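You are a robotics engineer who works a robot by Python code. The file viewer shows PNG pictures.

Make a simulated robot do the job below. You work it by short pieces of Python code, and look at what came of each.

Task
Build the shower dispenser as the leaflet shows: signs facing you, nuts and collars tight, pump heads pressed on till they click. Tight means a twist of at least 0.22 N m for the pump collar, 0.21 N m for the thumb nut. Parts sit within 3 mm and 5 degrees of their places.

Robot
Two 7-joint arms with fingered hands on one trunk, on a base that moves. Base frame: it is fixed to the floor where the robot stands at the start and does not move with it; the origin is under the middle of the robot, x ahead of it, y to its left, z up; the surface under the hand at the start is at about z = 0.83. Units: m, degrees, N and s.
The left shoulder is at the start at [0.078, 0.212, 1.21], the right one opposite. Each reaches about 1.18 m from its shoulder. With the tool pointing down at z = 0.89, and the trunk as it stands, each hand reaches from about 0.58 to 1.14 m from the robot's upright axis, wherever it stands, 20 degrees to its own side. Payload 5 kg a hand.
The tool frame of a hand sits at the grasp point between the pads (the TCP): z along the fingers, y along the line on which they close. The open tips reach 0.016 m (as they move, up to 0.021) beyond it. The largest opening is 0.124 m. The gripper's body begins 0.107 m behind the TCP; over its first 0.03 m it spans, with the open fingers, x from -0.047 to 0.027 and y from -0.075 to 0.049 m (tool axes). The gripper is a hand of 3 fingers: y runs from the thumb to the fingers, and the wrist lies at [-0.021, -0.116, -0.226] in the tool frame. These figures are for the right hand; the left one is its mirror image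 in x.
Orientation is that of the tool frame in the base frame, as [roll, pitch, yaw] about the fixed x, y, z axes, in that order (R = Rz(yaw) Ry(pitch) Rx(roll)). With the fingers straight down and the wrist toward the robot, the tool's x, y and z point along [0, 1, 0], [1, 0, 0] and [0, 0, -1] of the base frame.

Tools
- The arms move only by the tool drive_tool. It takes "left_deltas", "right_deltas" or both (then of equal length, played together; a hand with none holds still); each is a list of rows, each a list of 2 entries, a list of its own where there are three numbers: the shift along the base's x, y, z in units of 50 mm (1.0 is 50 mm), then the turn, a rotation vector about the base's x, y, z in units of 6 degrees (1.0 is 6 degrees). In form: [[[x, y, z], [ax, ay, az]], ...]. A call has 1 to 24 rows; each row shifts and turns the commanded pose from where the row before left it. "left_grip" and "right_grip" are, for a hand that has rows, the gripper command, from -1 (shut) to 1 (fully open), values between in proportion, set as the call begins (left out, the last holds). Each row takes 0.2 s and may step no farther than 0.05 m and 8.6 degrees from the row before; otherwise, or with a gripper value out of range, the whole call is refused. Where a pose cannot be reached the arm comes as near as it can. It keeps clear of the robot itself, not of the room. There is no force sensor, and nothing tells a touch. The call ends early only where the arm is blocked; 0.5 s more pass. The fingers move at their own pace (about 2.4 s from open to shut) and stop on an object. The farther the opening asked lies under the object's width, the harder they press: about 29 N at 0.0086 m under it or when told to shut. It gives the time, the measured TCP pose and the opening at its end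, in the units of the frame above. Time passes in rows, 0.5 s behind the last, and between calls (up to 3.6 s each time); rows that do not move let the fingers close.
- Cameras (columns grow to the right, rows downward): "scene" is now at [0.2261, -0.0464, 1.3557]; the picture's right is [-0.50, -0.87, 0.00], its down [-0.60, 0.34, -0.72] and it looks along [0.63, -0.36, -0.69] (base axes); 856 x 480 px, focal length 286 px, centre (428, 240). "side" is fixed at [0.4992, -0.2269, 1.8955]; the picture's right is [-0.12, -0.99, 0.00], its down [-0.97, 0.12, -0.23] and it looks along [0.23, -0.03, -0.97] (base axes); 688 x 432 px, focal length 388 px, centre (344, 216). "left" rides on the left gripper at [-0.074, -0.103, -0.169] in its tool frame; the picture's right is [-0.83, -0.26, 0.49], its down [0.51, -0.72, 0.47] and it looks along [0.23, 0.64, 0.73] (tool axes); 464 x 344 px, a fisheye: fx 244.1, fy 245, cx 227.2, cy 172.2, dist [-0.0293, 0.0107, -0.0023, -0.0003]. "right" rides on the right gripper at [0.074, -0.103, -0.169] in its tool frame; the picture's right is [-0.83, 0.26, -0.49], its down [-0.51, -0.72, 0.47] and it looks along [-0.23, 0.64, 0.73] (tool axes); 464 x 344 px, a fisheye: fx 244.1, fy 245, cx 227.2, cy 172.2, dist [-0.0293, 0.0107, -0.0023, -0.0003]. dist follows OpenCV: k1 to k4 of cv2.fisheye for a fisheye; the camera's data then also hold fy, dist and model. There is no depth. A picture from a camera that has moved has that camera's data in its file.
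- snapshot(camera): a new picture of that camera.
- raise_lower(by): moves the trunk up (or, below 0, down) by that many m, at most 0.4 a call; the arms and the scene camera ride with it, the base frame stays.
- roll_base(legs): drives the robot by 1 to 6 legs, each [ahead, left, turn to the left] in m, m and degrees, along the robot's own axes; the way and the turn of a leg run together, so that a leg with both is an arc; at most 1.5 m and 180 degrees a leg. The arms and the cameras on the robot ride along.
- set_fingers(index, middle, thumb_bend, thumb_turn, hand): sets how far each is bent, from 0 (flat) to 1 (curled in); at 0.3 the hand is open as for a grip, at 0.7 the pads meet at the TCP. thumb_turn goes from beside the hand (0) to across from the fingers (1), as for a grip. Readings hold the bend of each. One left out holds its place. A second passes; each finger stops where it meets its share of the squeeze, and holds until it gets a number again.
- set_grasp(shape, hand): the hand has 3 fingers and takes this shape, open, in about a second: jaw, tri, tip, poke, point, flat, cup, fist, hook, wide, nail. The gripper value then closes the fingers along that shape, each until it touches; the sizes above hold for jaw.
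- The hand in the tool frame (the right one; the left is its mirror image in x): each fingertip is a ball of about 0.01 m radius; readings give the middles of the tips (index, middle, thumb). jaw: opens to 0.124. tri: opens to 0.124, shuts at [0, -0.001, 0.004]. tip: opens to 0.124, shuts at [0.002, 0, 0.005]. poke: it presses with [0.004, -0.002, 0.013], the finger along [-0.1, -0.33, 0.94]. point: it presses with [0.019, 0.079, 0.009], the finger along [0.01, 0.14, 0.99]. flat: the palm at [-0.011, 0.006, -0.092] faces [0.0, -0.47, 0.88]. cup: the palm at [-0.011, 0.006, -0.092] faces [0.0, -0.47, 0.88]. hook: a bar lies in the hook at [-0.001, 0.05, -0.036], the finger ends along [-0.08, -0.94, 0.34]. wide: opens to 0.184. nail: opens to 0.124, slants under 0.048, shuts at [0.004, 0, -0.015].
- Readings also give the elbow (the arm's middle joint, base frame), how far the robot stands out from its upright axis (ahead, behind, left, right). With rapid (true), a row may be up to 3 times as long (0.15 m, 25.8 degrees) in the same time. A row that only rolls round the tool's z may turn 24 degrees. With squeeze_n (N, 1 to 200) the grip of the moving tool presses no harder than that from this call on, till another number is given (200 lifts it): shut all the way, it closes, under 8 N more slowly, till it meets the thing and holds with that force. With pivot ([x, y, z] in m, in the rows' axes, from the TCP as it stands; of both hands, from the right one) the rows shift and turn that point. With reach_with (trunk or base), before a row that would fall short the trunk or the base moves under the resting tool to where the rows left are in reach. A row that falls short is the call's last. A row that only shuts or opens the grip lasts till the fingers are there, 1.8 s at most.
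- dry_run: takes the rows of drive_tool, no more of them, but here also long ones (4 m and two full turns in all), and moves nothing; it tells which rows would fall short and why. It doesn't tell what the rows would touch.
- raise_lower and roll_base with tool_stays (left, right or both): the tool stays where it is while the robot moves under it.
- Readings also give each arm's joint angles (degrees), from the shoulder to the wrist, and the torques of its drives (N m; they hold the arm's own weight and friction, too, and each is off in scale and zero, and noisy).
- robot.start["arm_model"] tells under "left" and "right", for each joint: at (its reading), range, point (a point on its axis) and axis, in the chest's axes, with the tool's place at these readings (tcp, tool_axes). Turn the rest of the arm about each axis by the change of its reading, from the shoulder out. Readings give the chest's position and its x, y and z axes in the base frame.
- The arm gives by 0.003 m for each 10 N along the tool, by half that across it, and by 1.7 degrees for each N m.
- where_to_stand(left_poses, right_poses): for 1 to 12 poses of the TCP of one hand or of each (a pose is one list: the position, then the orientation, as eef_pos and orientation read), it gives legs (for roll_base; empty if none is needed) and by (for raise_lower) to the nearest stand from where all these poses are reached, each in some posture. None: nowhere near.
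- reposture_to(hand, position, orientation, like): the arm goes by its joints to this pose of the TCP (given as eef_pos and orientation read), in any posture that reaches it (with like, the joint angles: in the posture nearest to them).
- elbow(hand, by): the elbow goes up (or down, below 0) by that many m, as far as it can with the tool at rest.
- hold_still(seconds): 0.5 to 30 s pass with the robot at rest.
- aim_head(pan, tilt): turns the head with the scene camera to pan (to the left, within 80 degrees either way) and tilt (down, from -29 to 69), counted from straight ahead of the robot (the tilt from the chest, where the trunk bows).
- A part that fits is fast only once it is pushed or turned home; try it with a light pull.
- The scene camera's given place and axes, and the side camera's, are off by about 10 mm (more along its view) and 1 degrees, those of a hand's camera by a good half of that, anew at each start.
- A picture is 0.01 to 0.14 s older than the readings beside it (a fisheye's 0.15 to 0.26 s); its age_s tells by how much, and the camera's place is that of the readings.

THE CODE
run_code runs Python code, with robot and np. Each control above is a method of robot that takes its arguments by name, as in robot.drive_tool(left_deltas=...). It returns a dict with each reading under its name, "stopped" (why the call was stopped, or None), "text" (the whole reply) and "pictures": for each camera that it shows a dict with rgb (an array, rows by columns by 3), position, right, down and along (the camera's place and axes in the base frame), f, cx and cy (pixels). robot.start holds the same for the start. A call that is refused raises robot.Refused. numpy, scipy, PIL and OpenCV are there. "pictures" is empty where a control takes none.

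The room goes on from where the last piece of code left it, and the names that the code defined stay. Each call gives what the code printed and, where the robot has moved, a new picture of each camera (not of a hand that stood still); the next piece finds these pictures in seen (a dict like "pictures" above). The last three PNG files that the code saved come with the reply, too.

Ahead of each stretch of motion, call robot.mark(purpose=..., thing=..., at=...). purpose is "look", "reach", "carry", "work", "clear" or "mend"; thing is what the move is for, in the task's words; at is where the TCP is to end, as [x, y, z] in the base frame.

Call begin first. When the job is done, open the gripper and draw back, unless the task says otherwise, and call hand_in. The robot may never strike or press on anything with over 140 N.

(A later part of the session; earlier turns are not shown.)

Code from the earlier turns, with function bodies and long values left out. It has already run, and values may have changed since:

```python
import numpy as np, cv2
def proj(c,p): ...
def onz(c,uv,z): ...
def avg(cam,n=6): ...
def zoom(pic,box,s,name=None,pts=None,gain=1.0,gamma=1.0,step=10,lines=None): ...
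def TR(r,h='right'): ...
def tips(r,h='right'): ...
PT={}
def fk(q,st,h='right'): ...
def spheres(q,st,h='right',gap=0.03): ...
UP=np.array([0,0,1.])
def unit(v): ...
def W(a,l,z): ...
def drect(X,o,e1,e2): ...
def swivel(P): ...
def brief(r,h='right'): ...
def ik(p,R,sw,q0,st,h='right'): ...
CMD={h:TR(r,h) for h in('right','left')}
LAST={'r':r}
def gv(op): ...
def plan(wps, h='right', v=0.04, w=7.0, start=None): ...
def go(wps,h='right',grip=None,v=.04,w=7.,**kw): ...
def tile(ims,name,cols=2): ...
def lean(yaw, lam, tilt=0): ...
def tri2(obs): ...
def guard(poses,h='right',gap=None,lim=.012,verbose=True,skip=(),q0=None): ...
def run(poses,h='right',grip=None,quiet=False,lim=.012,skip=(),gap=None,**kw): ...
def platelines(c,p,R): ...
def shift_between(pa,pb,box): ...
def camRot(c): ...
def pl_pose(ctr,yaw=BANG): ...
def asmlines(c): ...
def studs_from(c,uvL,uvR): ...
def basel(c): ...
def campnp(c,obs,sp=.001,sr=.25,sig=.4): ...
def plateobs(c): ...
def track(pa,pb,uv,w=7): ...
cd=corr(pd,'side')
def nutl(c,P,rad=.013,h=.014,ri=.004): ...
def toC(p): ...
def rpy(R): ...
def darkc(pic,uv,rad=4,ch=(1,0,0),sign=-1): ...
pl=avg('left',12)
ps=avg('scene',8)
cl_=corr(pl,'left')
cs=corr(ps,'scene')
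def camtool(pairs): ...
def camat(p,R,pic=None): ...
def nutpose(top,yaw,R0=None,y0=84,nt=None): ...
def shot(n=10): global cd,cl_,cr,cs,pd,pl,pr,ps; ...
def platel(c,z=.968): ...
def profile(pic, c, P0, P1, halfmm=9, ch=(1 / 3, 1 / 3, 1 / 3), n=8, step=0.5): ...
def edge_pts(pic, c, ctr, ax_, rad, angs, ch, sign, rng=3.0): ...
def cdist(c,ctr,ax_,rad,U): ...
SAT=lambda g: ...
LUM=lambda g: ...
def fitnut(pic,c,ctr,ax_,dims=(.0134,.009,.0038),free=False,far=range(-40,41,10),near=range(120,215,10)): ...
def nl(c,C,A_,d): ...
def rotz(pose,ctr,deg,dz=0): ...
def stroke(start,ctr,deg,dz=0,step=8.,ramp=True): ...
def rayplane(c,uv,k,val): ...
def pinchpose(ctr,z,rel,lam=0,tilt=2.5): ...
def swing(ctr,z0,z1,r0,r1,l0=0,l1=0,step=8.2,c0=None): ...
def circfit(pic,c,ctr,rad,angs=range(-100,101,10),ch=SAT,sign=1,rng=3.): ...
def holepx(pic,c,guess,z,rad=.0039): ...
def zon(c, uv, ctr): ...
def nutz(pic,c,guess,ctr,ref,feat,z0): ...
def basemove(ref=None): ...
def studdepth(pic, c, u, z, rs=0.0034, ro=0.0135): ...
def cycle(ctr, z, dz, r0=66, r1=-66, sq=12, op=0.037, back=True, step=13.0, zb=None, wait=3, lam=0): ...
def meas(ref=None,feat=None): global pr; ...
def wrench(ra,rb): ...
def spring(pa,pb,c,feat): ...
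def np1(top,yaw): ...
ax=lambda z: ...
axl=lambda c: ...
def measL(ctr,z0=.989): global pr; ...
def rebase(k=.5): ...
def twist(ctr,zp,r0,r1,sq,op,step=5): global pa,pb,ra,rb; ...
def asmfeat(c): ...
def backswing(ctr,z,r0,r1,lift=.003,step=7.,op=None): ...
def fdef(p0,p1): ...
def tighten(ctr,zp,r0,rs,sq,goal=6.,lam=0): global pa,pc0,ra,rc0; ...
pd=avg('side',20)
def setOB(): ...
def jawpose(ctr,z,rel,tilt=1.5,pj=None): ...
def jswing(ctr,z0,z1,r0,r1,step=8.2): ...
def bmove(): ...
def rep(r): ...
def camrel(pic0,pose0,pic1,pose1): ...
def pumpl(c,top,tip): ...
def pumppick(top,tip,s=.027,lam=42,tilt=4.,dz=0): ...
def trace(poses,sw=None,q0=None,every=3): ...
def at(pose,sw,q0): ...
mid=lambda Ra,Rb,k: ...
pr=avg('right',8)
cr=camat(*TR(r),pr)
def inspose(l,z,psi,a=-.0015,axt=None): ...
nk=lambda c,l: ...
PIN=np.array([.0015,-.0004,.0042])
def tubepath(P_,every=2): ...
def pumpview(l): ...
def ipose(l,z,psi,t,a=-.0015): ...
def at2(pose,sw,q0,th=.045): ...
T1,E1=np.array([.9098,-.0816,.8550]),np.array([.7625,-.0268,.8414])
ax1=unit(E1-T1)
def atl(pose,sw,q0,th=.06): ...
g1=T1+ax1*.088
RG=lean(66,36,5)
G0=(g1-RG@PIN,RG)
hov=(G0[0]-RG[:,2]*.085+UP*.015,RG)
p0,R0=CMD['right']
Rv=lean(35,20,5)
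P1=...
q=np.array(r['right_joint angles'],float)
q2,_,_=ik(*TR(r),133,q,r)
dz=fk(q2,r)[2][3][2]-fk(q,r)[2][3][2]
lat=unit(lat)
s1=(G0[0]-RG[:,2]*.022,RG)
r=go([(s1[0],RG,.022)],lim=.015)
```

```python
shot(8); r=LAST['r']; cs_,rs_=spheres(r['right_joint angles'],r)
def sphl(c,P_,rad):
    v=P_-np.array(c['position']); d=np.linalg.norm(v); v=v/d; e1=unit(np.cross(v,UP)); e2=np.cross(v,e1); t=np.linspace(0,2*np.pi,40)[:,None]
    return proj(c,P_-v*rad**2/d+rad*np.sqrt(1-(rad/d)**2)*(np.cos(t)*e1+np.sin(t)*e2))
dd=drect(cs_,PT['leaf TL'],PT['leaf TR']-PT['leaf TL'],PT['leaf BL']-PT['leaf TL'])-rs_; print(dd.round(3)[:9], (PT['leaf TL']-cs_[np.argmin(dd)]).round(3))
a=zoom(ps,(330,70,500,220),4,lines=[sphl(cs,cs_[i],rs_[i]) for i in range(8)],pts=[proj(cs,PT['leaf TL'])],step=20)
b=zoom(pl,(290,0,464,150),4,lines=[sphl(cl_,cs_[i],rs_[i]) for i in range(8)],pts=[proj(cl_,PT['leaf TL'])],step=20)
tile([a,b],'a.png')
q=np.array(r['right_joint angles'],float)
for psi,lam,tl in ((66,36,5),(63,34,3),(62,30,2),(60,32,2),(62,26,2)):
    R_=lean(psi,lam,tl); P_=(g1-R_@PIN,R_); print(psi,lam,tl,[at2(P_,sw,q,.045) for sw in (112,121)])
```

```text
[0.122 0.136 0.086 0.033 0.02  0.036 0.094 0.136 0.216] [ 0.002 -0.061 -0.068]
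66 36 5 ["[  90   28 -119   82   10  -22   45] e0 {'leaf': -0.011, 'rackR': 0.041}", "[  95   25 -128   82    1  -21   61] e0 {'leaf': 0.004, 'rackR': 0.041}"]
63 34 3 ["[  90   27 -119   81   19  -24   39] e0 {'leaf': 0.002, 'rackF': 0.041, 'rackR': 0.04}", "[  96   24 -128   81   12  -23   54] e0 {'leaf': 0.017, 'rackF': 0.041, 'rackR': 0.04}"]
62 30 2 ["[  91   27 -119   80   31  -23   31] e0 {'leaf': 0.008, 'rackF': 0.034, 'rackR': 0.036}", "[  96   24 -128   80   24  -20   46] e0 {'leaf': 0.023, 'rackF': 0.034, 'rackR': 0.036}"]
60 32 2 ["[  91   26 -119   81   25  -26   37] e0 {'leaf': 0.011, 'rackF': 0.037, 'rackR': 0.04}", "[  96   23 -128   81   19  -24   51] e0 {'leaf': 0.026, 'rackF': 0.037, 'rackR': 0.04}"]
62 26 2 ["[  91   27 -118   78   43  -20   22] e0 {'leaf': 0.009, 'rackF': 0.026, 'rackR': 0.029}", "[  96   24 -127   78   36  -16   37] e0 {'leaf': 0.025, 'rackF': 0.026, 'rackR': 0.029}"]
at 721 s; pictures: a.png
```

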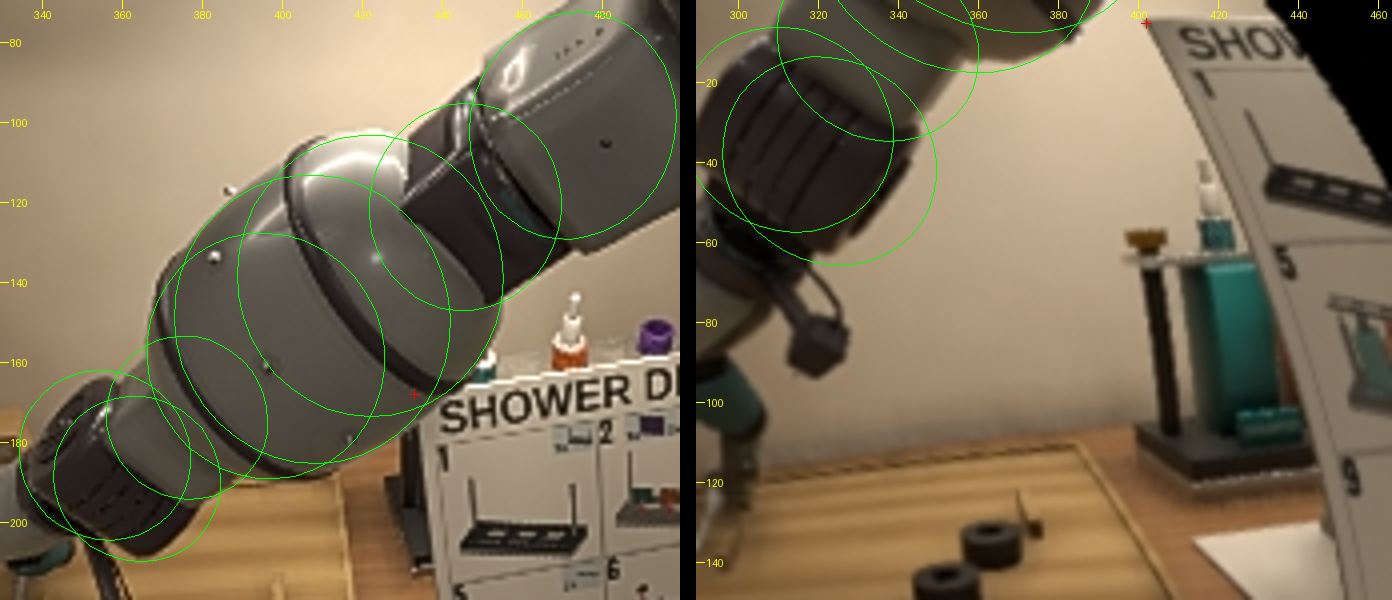

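```python
g1=T1+ax1*.090+lat*.001; g1[2]=.8512; RG=lean(61,30,2.5); G0=(g1-RG@PIN,RG)
r=go([(G0[0]+UP*.012,RG,.012,6),(G0[0],RG,.008)],lim=.012); print(tips(r).round(4),(T1+ax1*.09).round(4))
pr=avg('right',8); cr=camat(*TR(r),pr)
zoom(pr,(170,160,300,290),7,'a.png',lines=pumpl(cr,T1,E1),pts=[proj(cr,t) for t in tips(r)[[0,2]]],gamma=.65)
```

```text
guard n 5 q [100, 20, -136, 80, 13, -19, 65] err 0.0 {'leaf': (0.022, 0), 'rackF': (0.034, 2), 'rackR': (0.039, 4)}
stopped: None | t 722.1 | pos [0.8262, -0.05, 0.8557] [176.9, 29.8, 149.2] gap 0.0214 bend [0.63, 0.93, 0.64, 1.0]
  q [98.3, 22.1, -132.1, 80.4, 17.4, -19.9, 57.0] elbow [0.4676, -0.3684, 1.3456] chest [-0.0098, -0.0003, 1.3751] pitch 8.6
  clear {'leaf': 0.031, 'top': 0.054} sw 125
  off cmd mm [ 0.7 -1.2  0.1] deg [ 0.25  0.05 -0.25]
[[ 0.8361 -0.0324  0.8518]
 [ 0.8079 -0.0484  0.9112]
 [ 0.8175 -0.0695  0.8511]] [ 0.8258 -0.0503  0.8472]
at 722 s; pictures: scene, right, side, a.png
```

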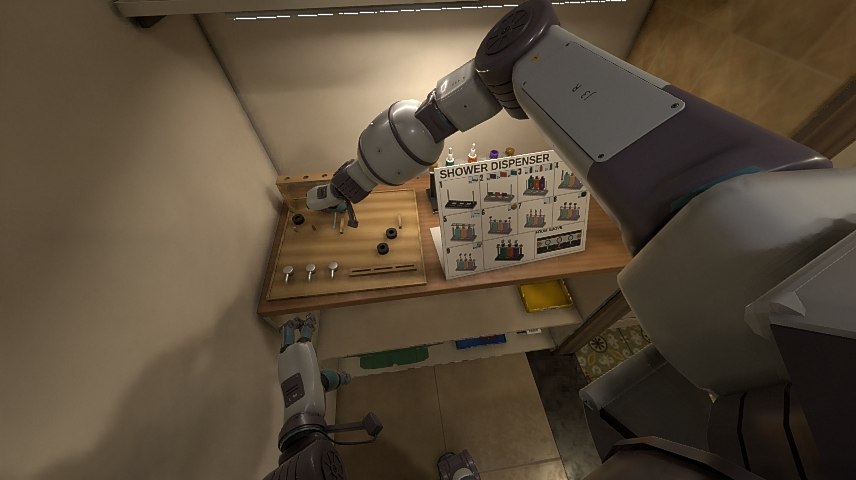

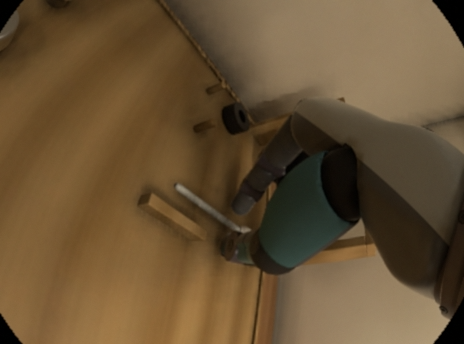

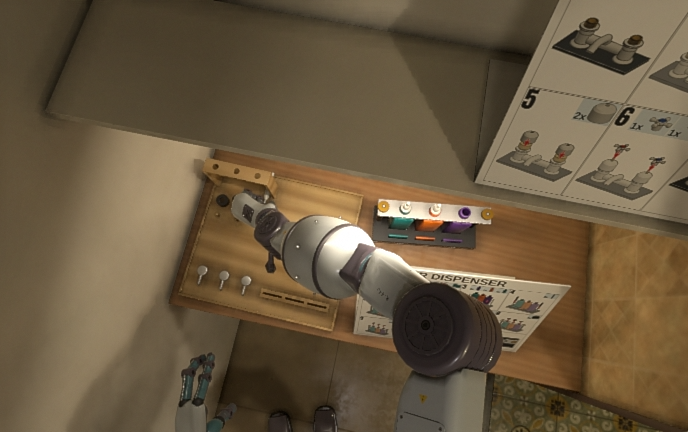

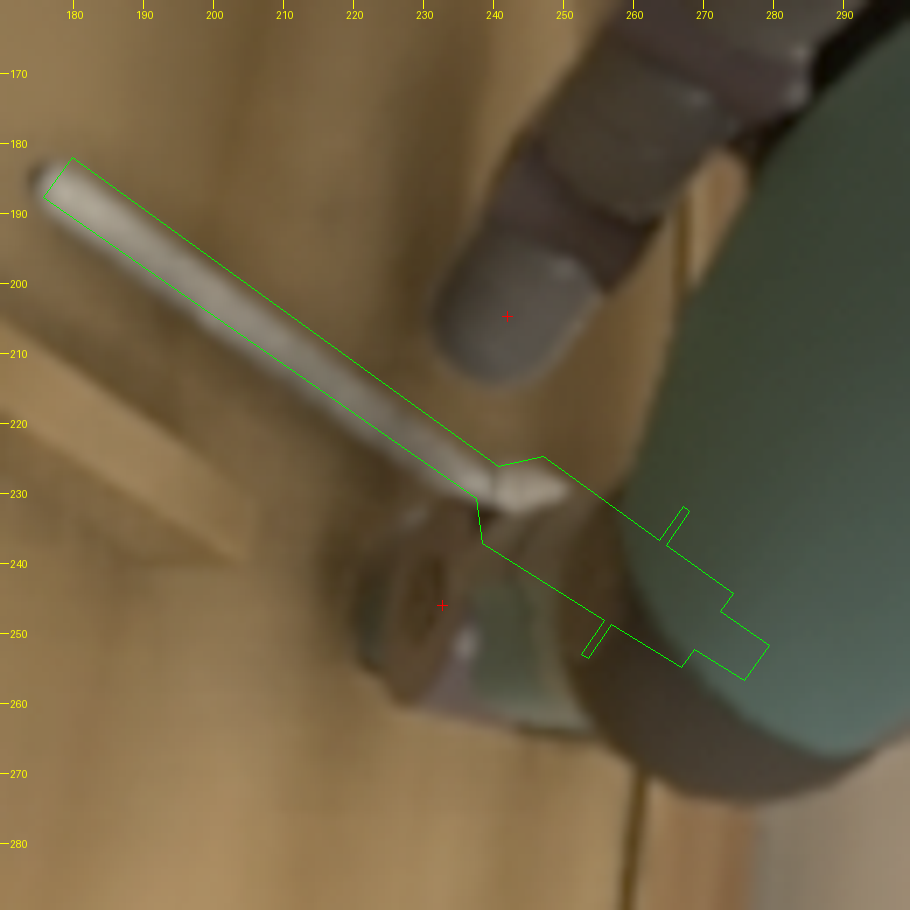

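```python
G0=(G0[0]-UP*.002,RG)
r=run([G0]*4,grip=-1,squeeze_n=8,lim=.012); rep(r); print(tips(r).round(4))
pr=avg('right',8); cr=camat(*TR(r),pr)
zoom(pr,(170,160,300,290),7,'a.png',lines=pumpl(cr,T1,E1),pts=[proj(cr,t) for t in tips(r)[[0,2]]],gamma=.65)
```

```text
guard n 4 q [98, 22, -132, 80, 17, -20, 57] err 0.0 {'leaf': (0.031, 3), 'rackF': (0.036, 0), 'rackR': (0.039, 3)}
stopped: None | t 723.3 | pos [0.8257, -0.049, 0.8553] [176.9, 29.8, 149.2] gap 0.0001 bend [0.66, 0.93, 0.71, 1.0]
  q [98.1, 22.1, -131.9, 80.3, 17.1, -19.9, 57.1] elbow [0.4631, -0.3685, 1.3448] chest [-0.0102, -0.0004, 1.3751] pitch 8.6
  clear {'leaf': 0.031, 'top': 0.054} sw 125
  off cmd mm [ 0.2 -0.2  1.7] deg [ 0.25  0.05 -0.25]
gap 0.0001 tips [[2.9, 9.8, 6.1], [-13.2, -4.9, -56.7], [0.4, -10.5, 4.0]] off [ 0.2 -0.2  1.7] [ 0.25  0.05 -0.25] [0.07, 0.45, 0.4] None
[[ 0.8311 -0.0404  0.849 ]
 [ 0.8074 -0.0474  0.9108]
 [ 0.8221 -0.0588  0.8511]]
at 723 s; pictures: scene, right, side, a.png
```

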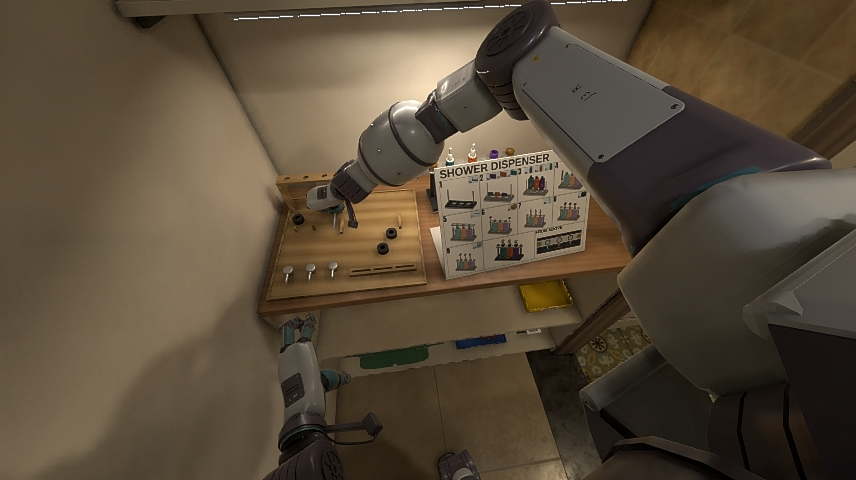

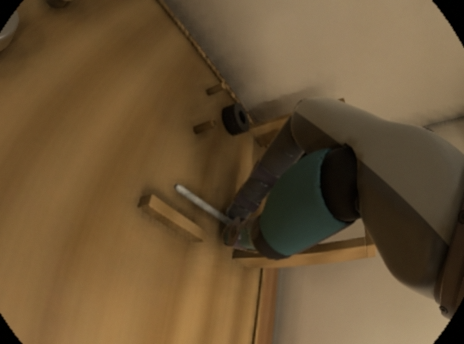

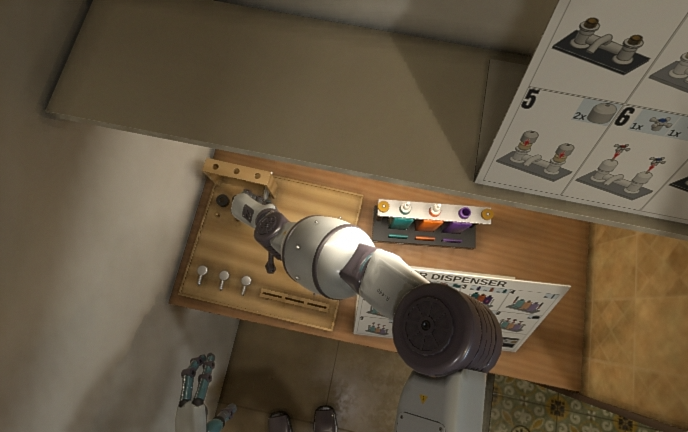

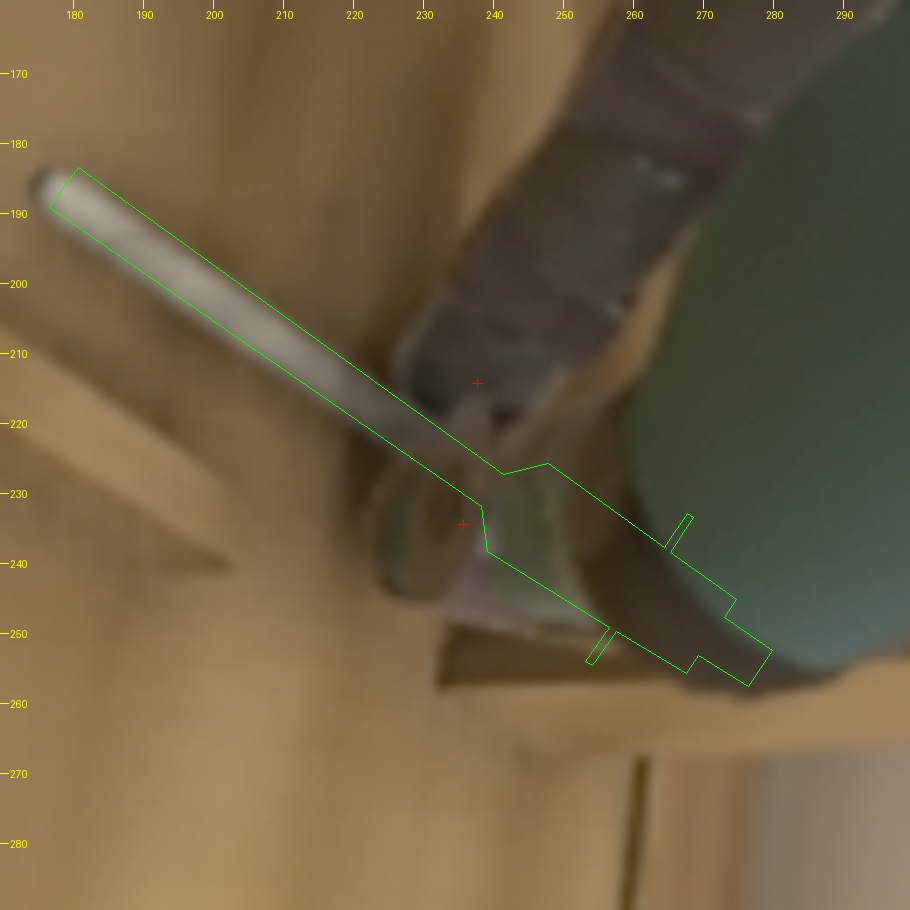

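```python
robot.mark(purpose='carry',thing='pump',at=[.70,-.01,.855])
hx=unit(ax1*[1,1,0])
G1=(G0[0]+hx*.03+UP*.004+lat*.001,RG)
r=go([(G0[0]+hx*.008+UP*.002,RG,.006),(G1[0],RG,.012)],lim=.012,quiet=True); rep(r); print(tips(r).round(4))
shot(8); d_=G1[0]-G0[0]-UP*.002
a=zoom(pr,(160,160,300,290),5,lines=pumpl(cr,T1+d_,E1+d_),gamma=.65); b=zoom(pl,(265,95,325,155),11,lines=pumpl(cl_,T1+d_,E1+d_),gamma=.7); tile([a,b],'a.png')
```

```text
gap 0.0001 tips [[4.8, 8.8, 6.1], [-13.0, -3.8, -66.7], [0.3, -9.7, 3.3]] off [-0.8 -0.4  0.2] [ 0.3   0.14 -0.25] [-0.23, 0.46, 0.51] None
[[ 0.8004 -0.0293  0.8505]
 [ 0.7746 -0.0331  0.9219]
 [ 0.7934 -0.0468  0.8543]]
at 725 s; pictures: scene, right, side, a.png
```

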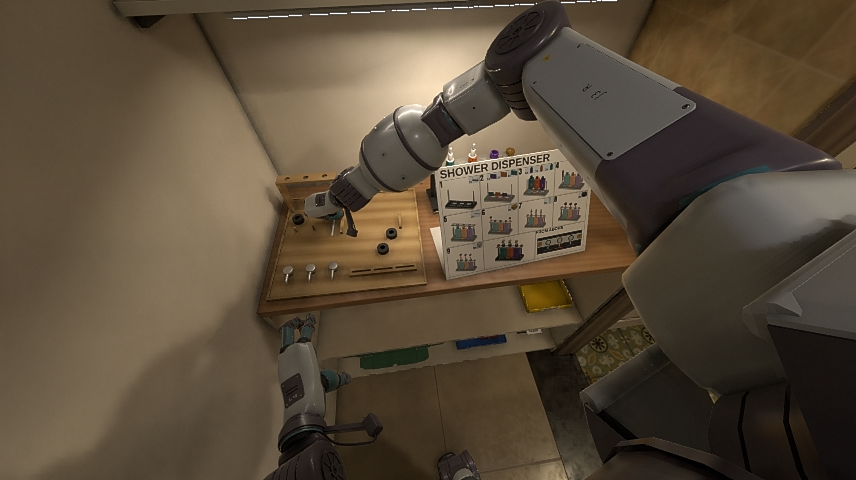

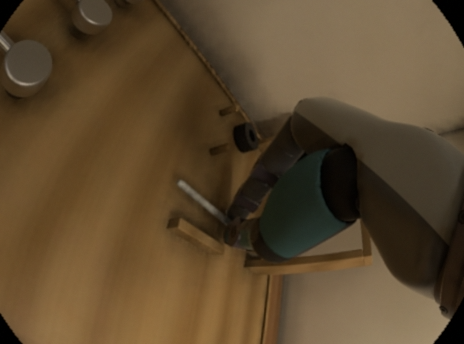

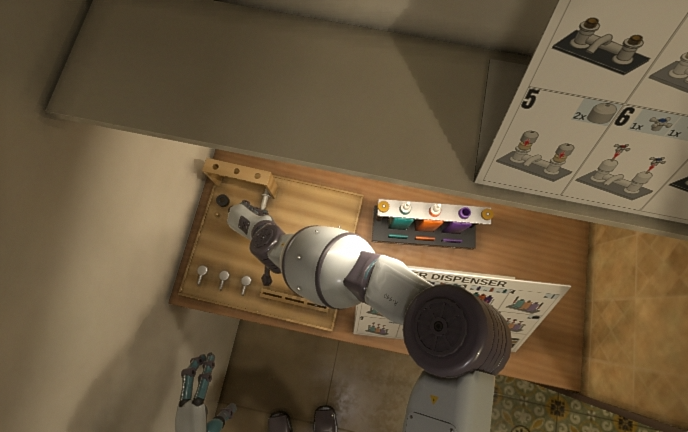

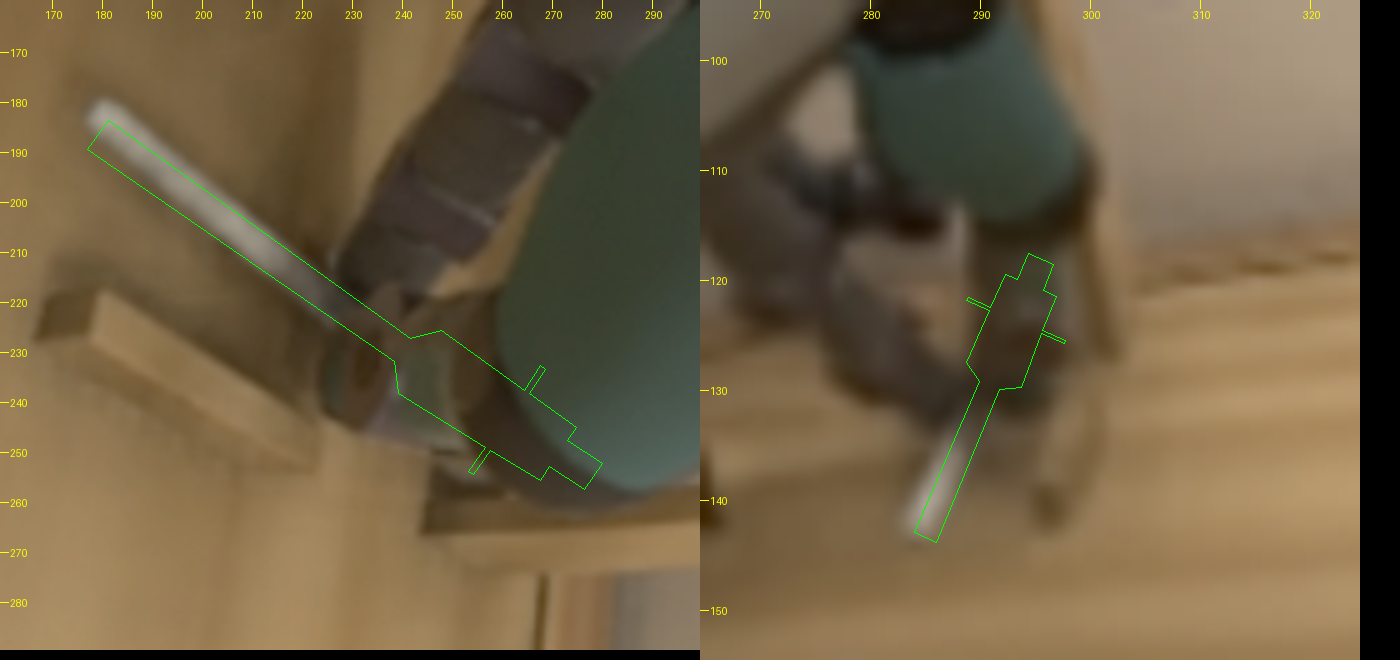

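```python
G2=(G0[0]+hx*.088+UP*.024+lat*.006,RG)
r=go([(G0[0]+hx*.05+UP*.012+lat*.004,RG,.012),(G2[0],RG,.014)],lim=.012,quiet=True); rep(r); print(tips(r).round(4))
shot(8); d_=G2[0]-G0[0]-UP*.002
a=zoom(pr,(160,160,300,290),5,lines=pumpl(cr,T1+d_,E1+d_),gamma=.65); b=zoom(pl,(250,90,320,160),10,lines=pumpl(cl_,T1+d_,E1+d_),gamma=.7); c=zoom(pd,(230,175,300,260),8,lines=pumpl(cd,T1+d_,E1+d_)); d=zoom(ps,(305,185,365,255),9,lines=pumpl(cs,T1+d_,E1+d_));tile([a,b,c,d],'a.png')
```

```text
gap 0.0001 tips [[3.3, 5.2, 5.4], [-13.4, -3.2, -71.0], [0.3, -8.1, 2.6]] off [ 0.3 -0.7  0.9] [ 0.25  0.05 -0.35] [-0.24, 0.55, 0.33] None
[[ 0.7479 -0.0083  0.8724]
 [ 0.7216 -0.0072  0.9465]
 [ 0.7424 -0.0207  0.8757]]
at 727 s; pictures: scene, right, side, a.png
```

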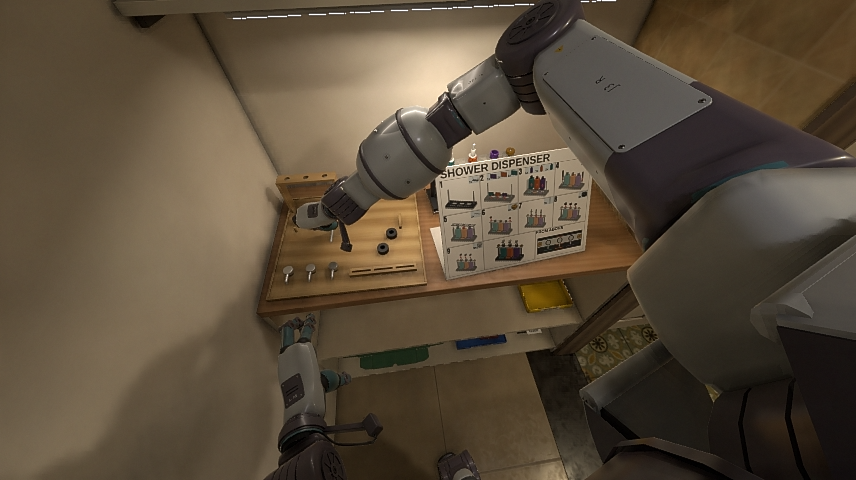

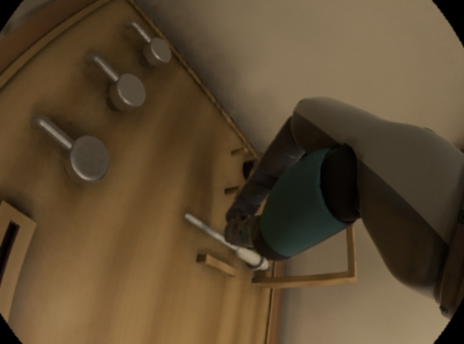

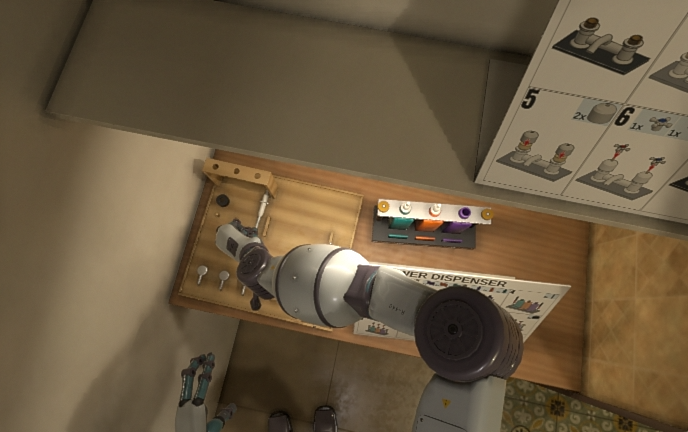

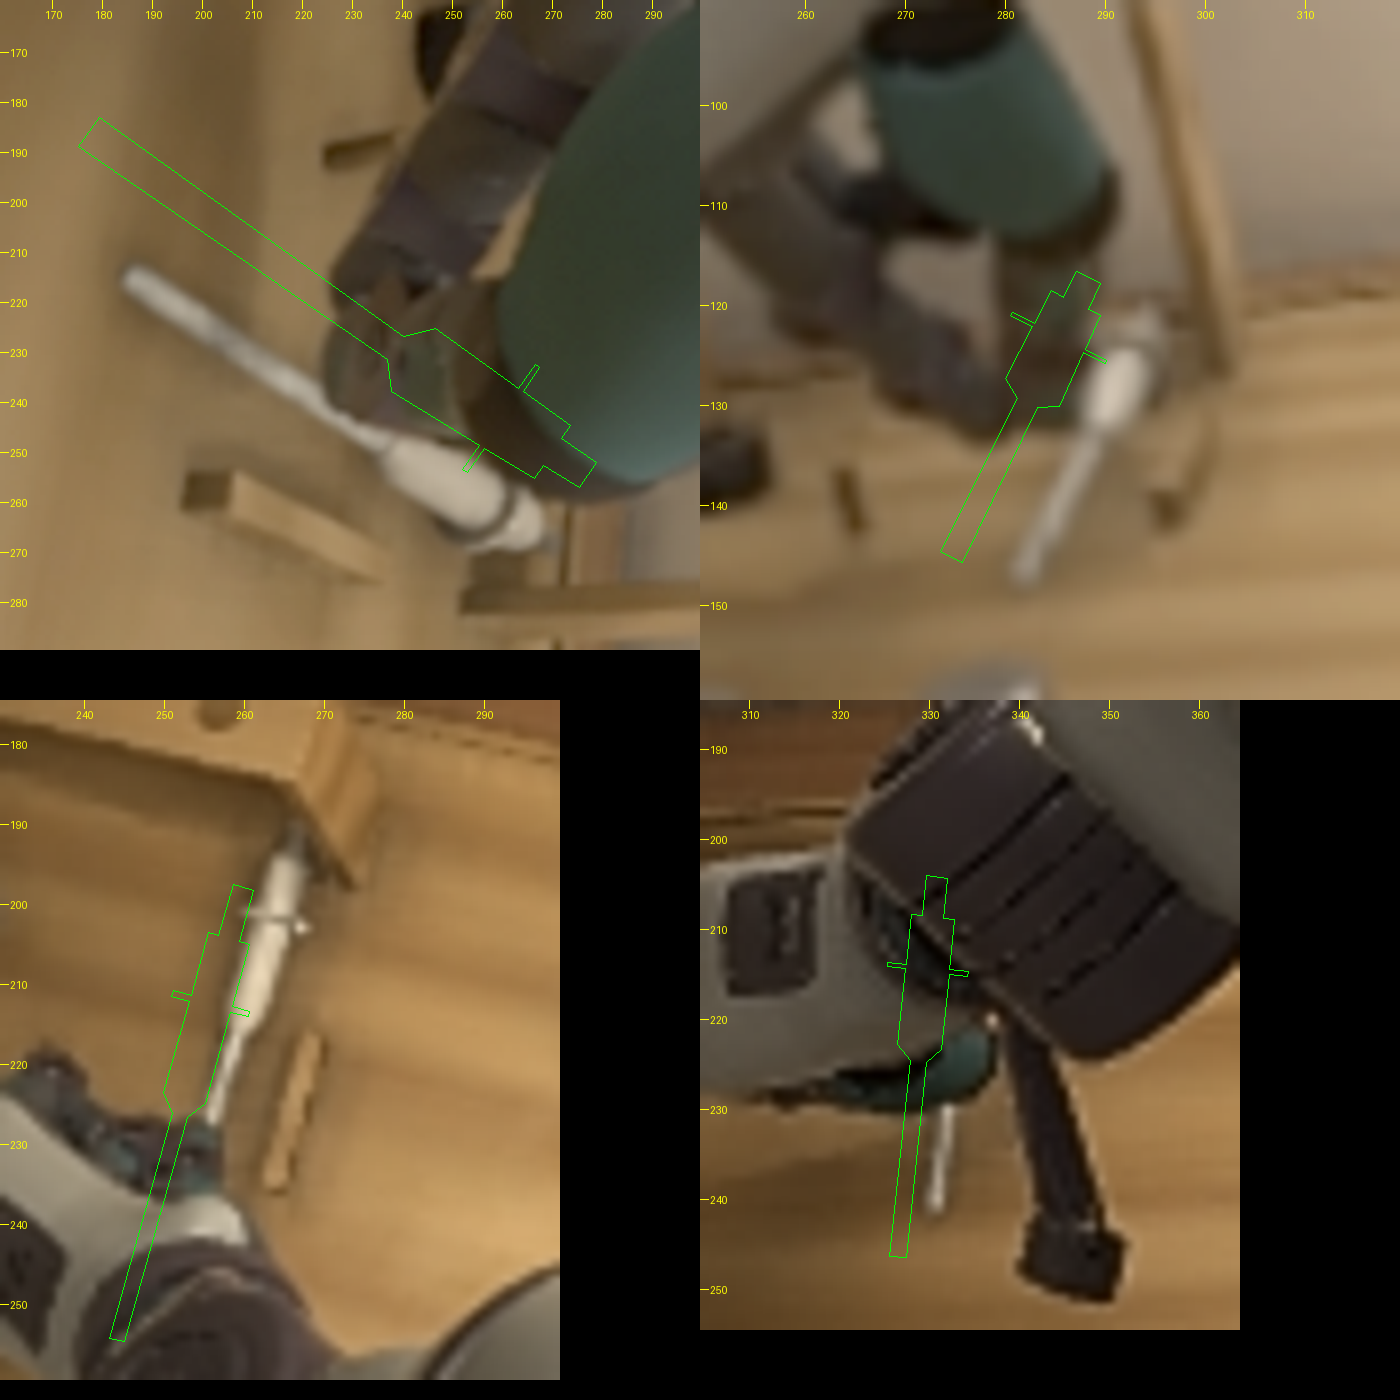

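```python
E,res=tri2([(cr,(184.9,214.5)),(cl_,(281.8,147.2)),(cs,(330.6,241))]); print(E,res)
F=onz(cd,(263.9,202.0),.8515); print(F, np.linalg.norm(F-E), onz(cr,(184.9,214.5),.8414))
E1=onz(cr,(184.9,214.5),.8414); ax1=unit(E1-F); T1=E1-ax1*.157; th1=np.degrees(np.arctan2(-ax1[1],-ax1[0])); print(T1,th1)
a=zoom(pr,(160,190,300,290),5,lines=pumpl(cr,T1,E1),gamma=.65); c=zoom(pd,(230,175,300,240),8,lines=pumpl(cd,T1,E1)); tile([a,c],'a.png')
g1=T1+ax1*.059; q=np.array(LAST['r']['right_joint angles'],float); print(g1,swivel(fk(q,LAST['r'])[2]))
for psi,lam,tl in ((th1+90,22,4),(th1+87,26,4),(th1+85,26,3),(th1+85,18,3)):
    R_=lean(psi,lam,tl); P_=(g1-R_@PIN,R_); print(psi,lam,tl,[at2(P_,sw,q,.045) for sw in (115,123)])
```

```text
[ 0.7129 -0.0055  0.8441] [array([ 0.4, -0.1]), array([0.1, 0.1]), array([0.2, 0.3])]
[ 0.8247 -0.0508  0.8515] 0.12085855696168128 [ 0.7153 -0.0051  0.8414]
[ 0.8597 -0.0654  0.8547] -22.671667119819983
[ 0.8054 -0.0427  0.8497] 118.84262130895739
67.32833288018001 22 4 ["[  93   28 -121   79   57  -13   10] e0 {'leaf': 0.003, 'rackF': 0.043, 'rackR': 0.043}", "[  98   25 -130   79   44   -8   28] e0 {'leaf': 0.018, 'rackF': 0.043, 'rackR': 0.043}"]
64.32833288018001 26 4 ["[  93   28 -122   82   31  -17   34] e0 {'leaf': 0.004}", "[  98   25 -130   82   20  -15   52] e0 {'leaf': 0.019}"]
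62.328332880180014 26 3 ["[  93   27 -122   82   32  -20   35] e0 {'leaf': 0.01}", "[  98   24 -130   82   24  -17   51] e0 {'leaf': 0.025}"]
62.328332880180014 18 3 ["[  94   27 -121   78   63  -15    9] e0 {'leaf': 0.012, 'rackF': 0.035, 'rackR': 0.037}", "[  98   24 -129   78   58  -11   21] e0 {'leaf': 0.027, 'rackF': 0.035, 'rackR': 0.037}"]
at 727 s; pictures: a.png
```

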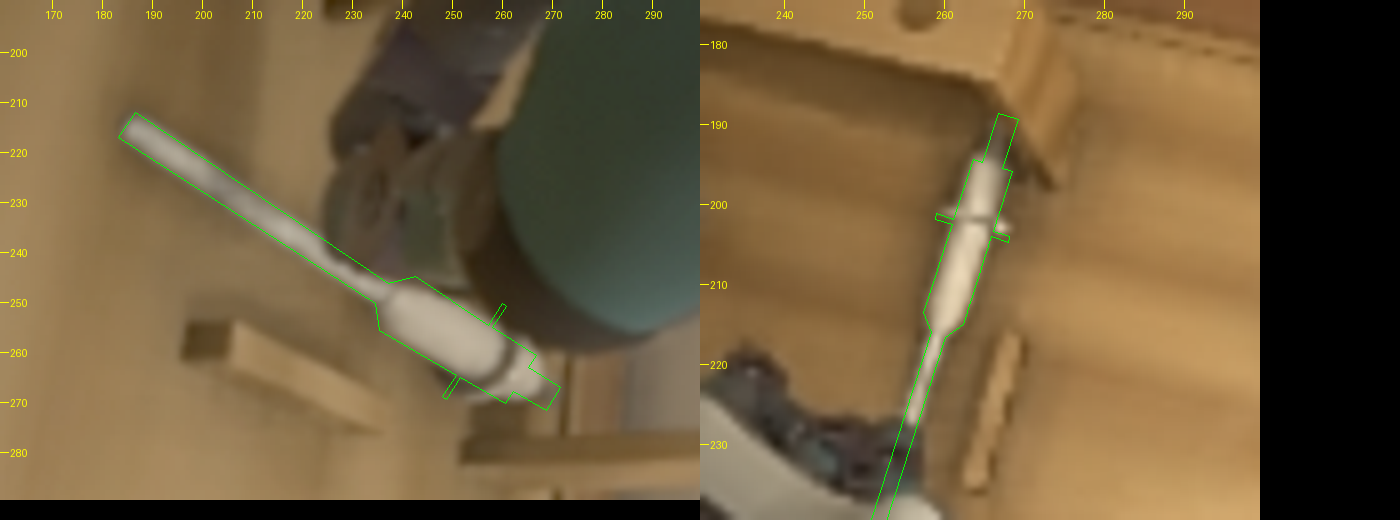

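```python
g1=T1+ax1*.0575; g1[2]=.8512; G0=(g1-RG@PIN,RG)
robot.mark(purpose='mend',thing='pump',at=G0[0].tolist())
r=go([(G0[0]+UP*.022+hx*.012,RG,.014),(G0[0]+UP*.008,RG,.009),(G0[0],RG,.007)],grip=gv(.028),lim=.012); print(tips(r).round(4),g1)
pr=avg('right',8); cr=camat(*TR(r),pr)
zoom(pr,(170,160,300,290),7,'a.png',lines=pumpl(cr,T1,E1),pts=[proj(cr,t) for t in tips(r)[[0,2]]],gamma=.65)
```

```text
guard n 9 q [98, 24, -129, 84, 18, -23, 54] err 0.0 {'leaf': (0.021, 8)}
stopped: None | t 729.1 | pos [0.8062, -0.0437, 0.856] [177.0, 29.8, 149.3] gap 0.0297 bend [0.6, 0.93, 0.6, 1.0]
  q [97.1, 24.1, -129.2, 83.9, 17.9, -23.1, 53.9] elbow [0.4631, -0.3819, 1.3378] chest [-0.0089, -0.0007, 1.3757] pitch 8.6
  clear {'leaf': 0.026, 'top': 0.056} sw 122
  off cmd mm [-0.  -1.   0.4] deg [ 0.17  0.09 -0.2 ]
[[ 0.8186 -0.0228  0.8514]
 [ 0.7895 -0.0416  0.9106]
 [ 0.7951 -0.0659  0.8527]] [ 0.8068 -0.0433  0.8512]
at 729 s; pictures: scene, right, side, a.png
```

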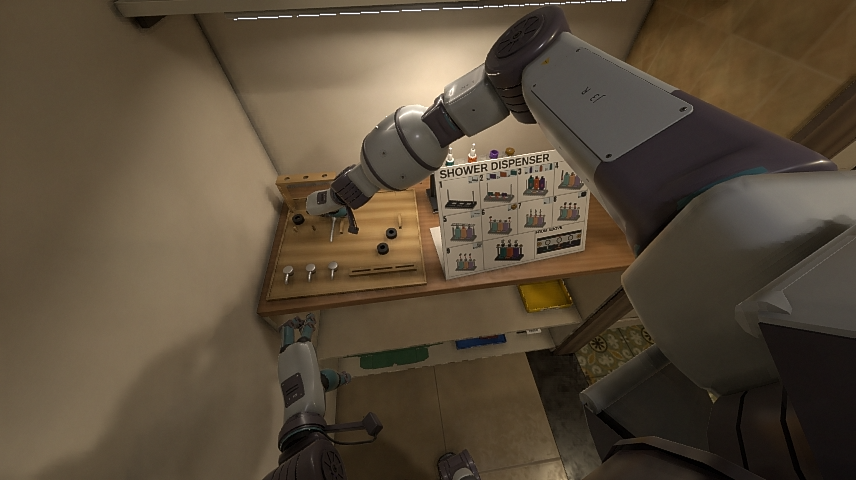

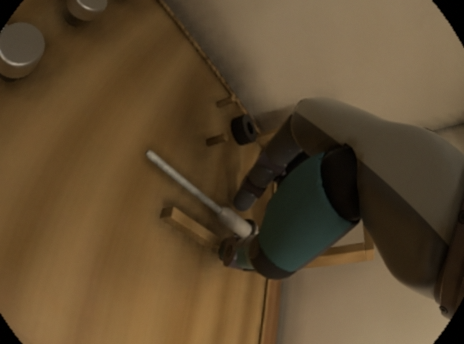

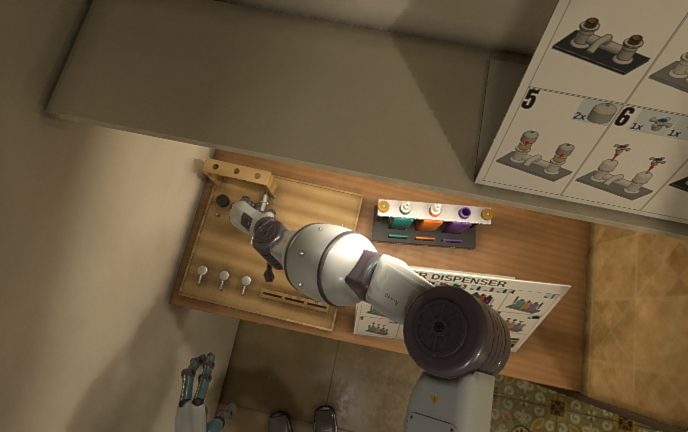

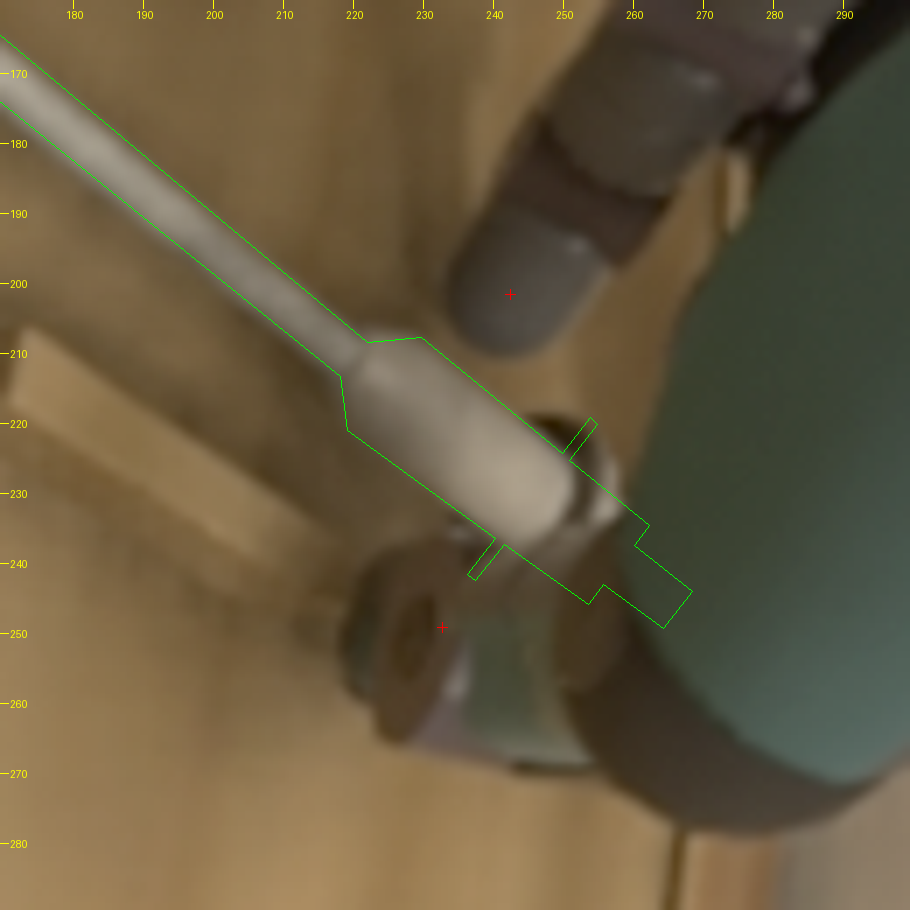

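```python
G0=(G0[0]-UP*.0012,RG)
r=run([G0]*4,grip=-1,squeeze_n=8,lim=.012,quiet=True); rep(r)
robot.mark(purpose='carry',thing='pump',at=[.688,-.037,.855])
G2=(G0[0]+hx*.055+UP*.028,RG)
r=go([(G0[0]+hx*.012+UP*.018,RG,.01),(G2[0],RG,.016)],lim=.012,quiet=True); rep(r); print(tips(r).round(4))
shot(8); d_=G2[0]-G0[0]
a=zoom(pr,(130,130,300,290),4,lines=pumpl(cr,T1+d_,E1+d_),gamma=.65); b=zoom(pl,(250,90,320,160),10,lines=pumpl(cl_,T1+d_,E1+d_),gamma=.7); c=zoom(pd,(230,175,300,260),8,lines=pumpl(cd,T1+d_,E1+d_)); d=zoom(ps,(305,185,365,255),9,lines=pumpl(cs,T1+d_,E1+d_));tile([a,b,c,d],'a.png')
```

```text
gap 0.0102 tips [[2.5, 13.0, 4.8], [-13.7, -3.8, -55.3], [-1.0, -17.3, 2.7]] off [-0.3 -2.1  1.5] [ 0.12  0.01 -0.3 ] [-0.09, 0.5, 0.5] None
gap 0.0121 tips [[2.5, 13.0, 4.8], [-12.9, -4.8, -65.3], [0.7, -18.2, 2.9]] off [ 1.3 -1.4  1. ] [ 0.25  0.05 -0.25] [-0.23, 0.38, 0.36] None
[[ 0.7627 -0.0135  0.8786]
 [ 0.7336 -0.0213  0.9462]
 [ 0.7479 -0.0411  0.8797]]
at 732 s; pictures: scene, right, side, a.png
```

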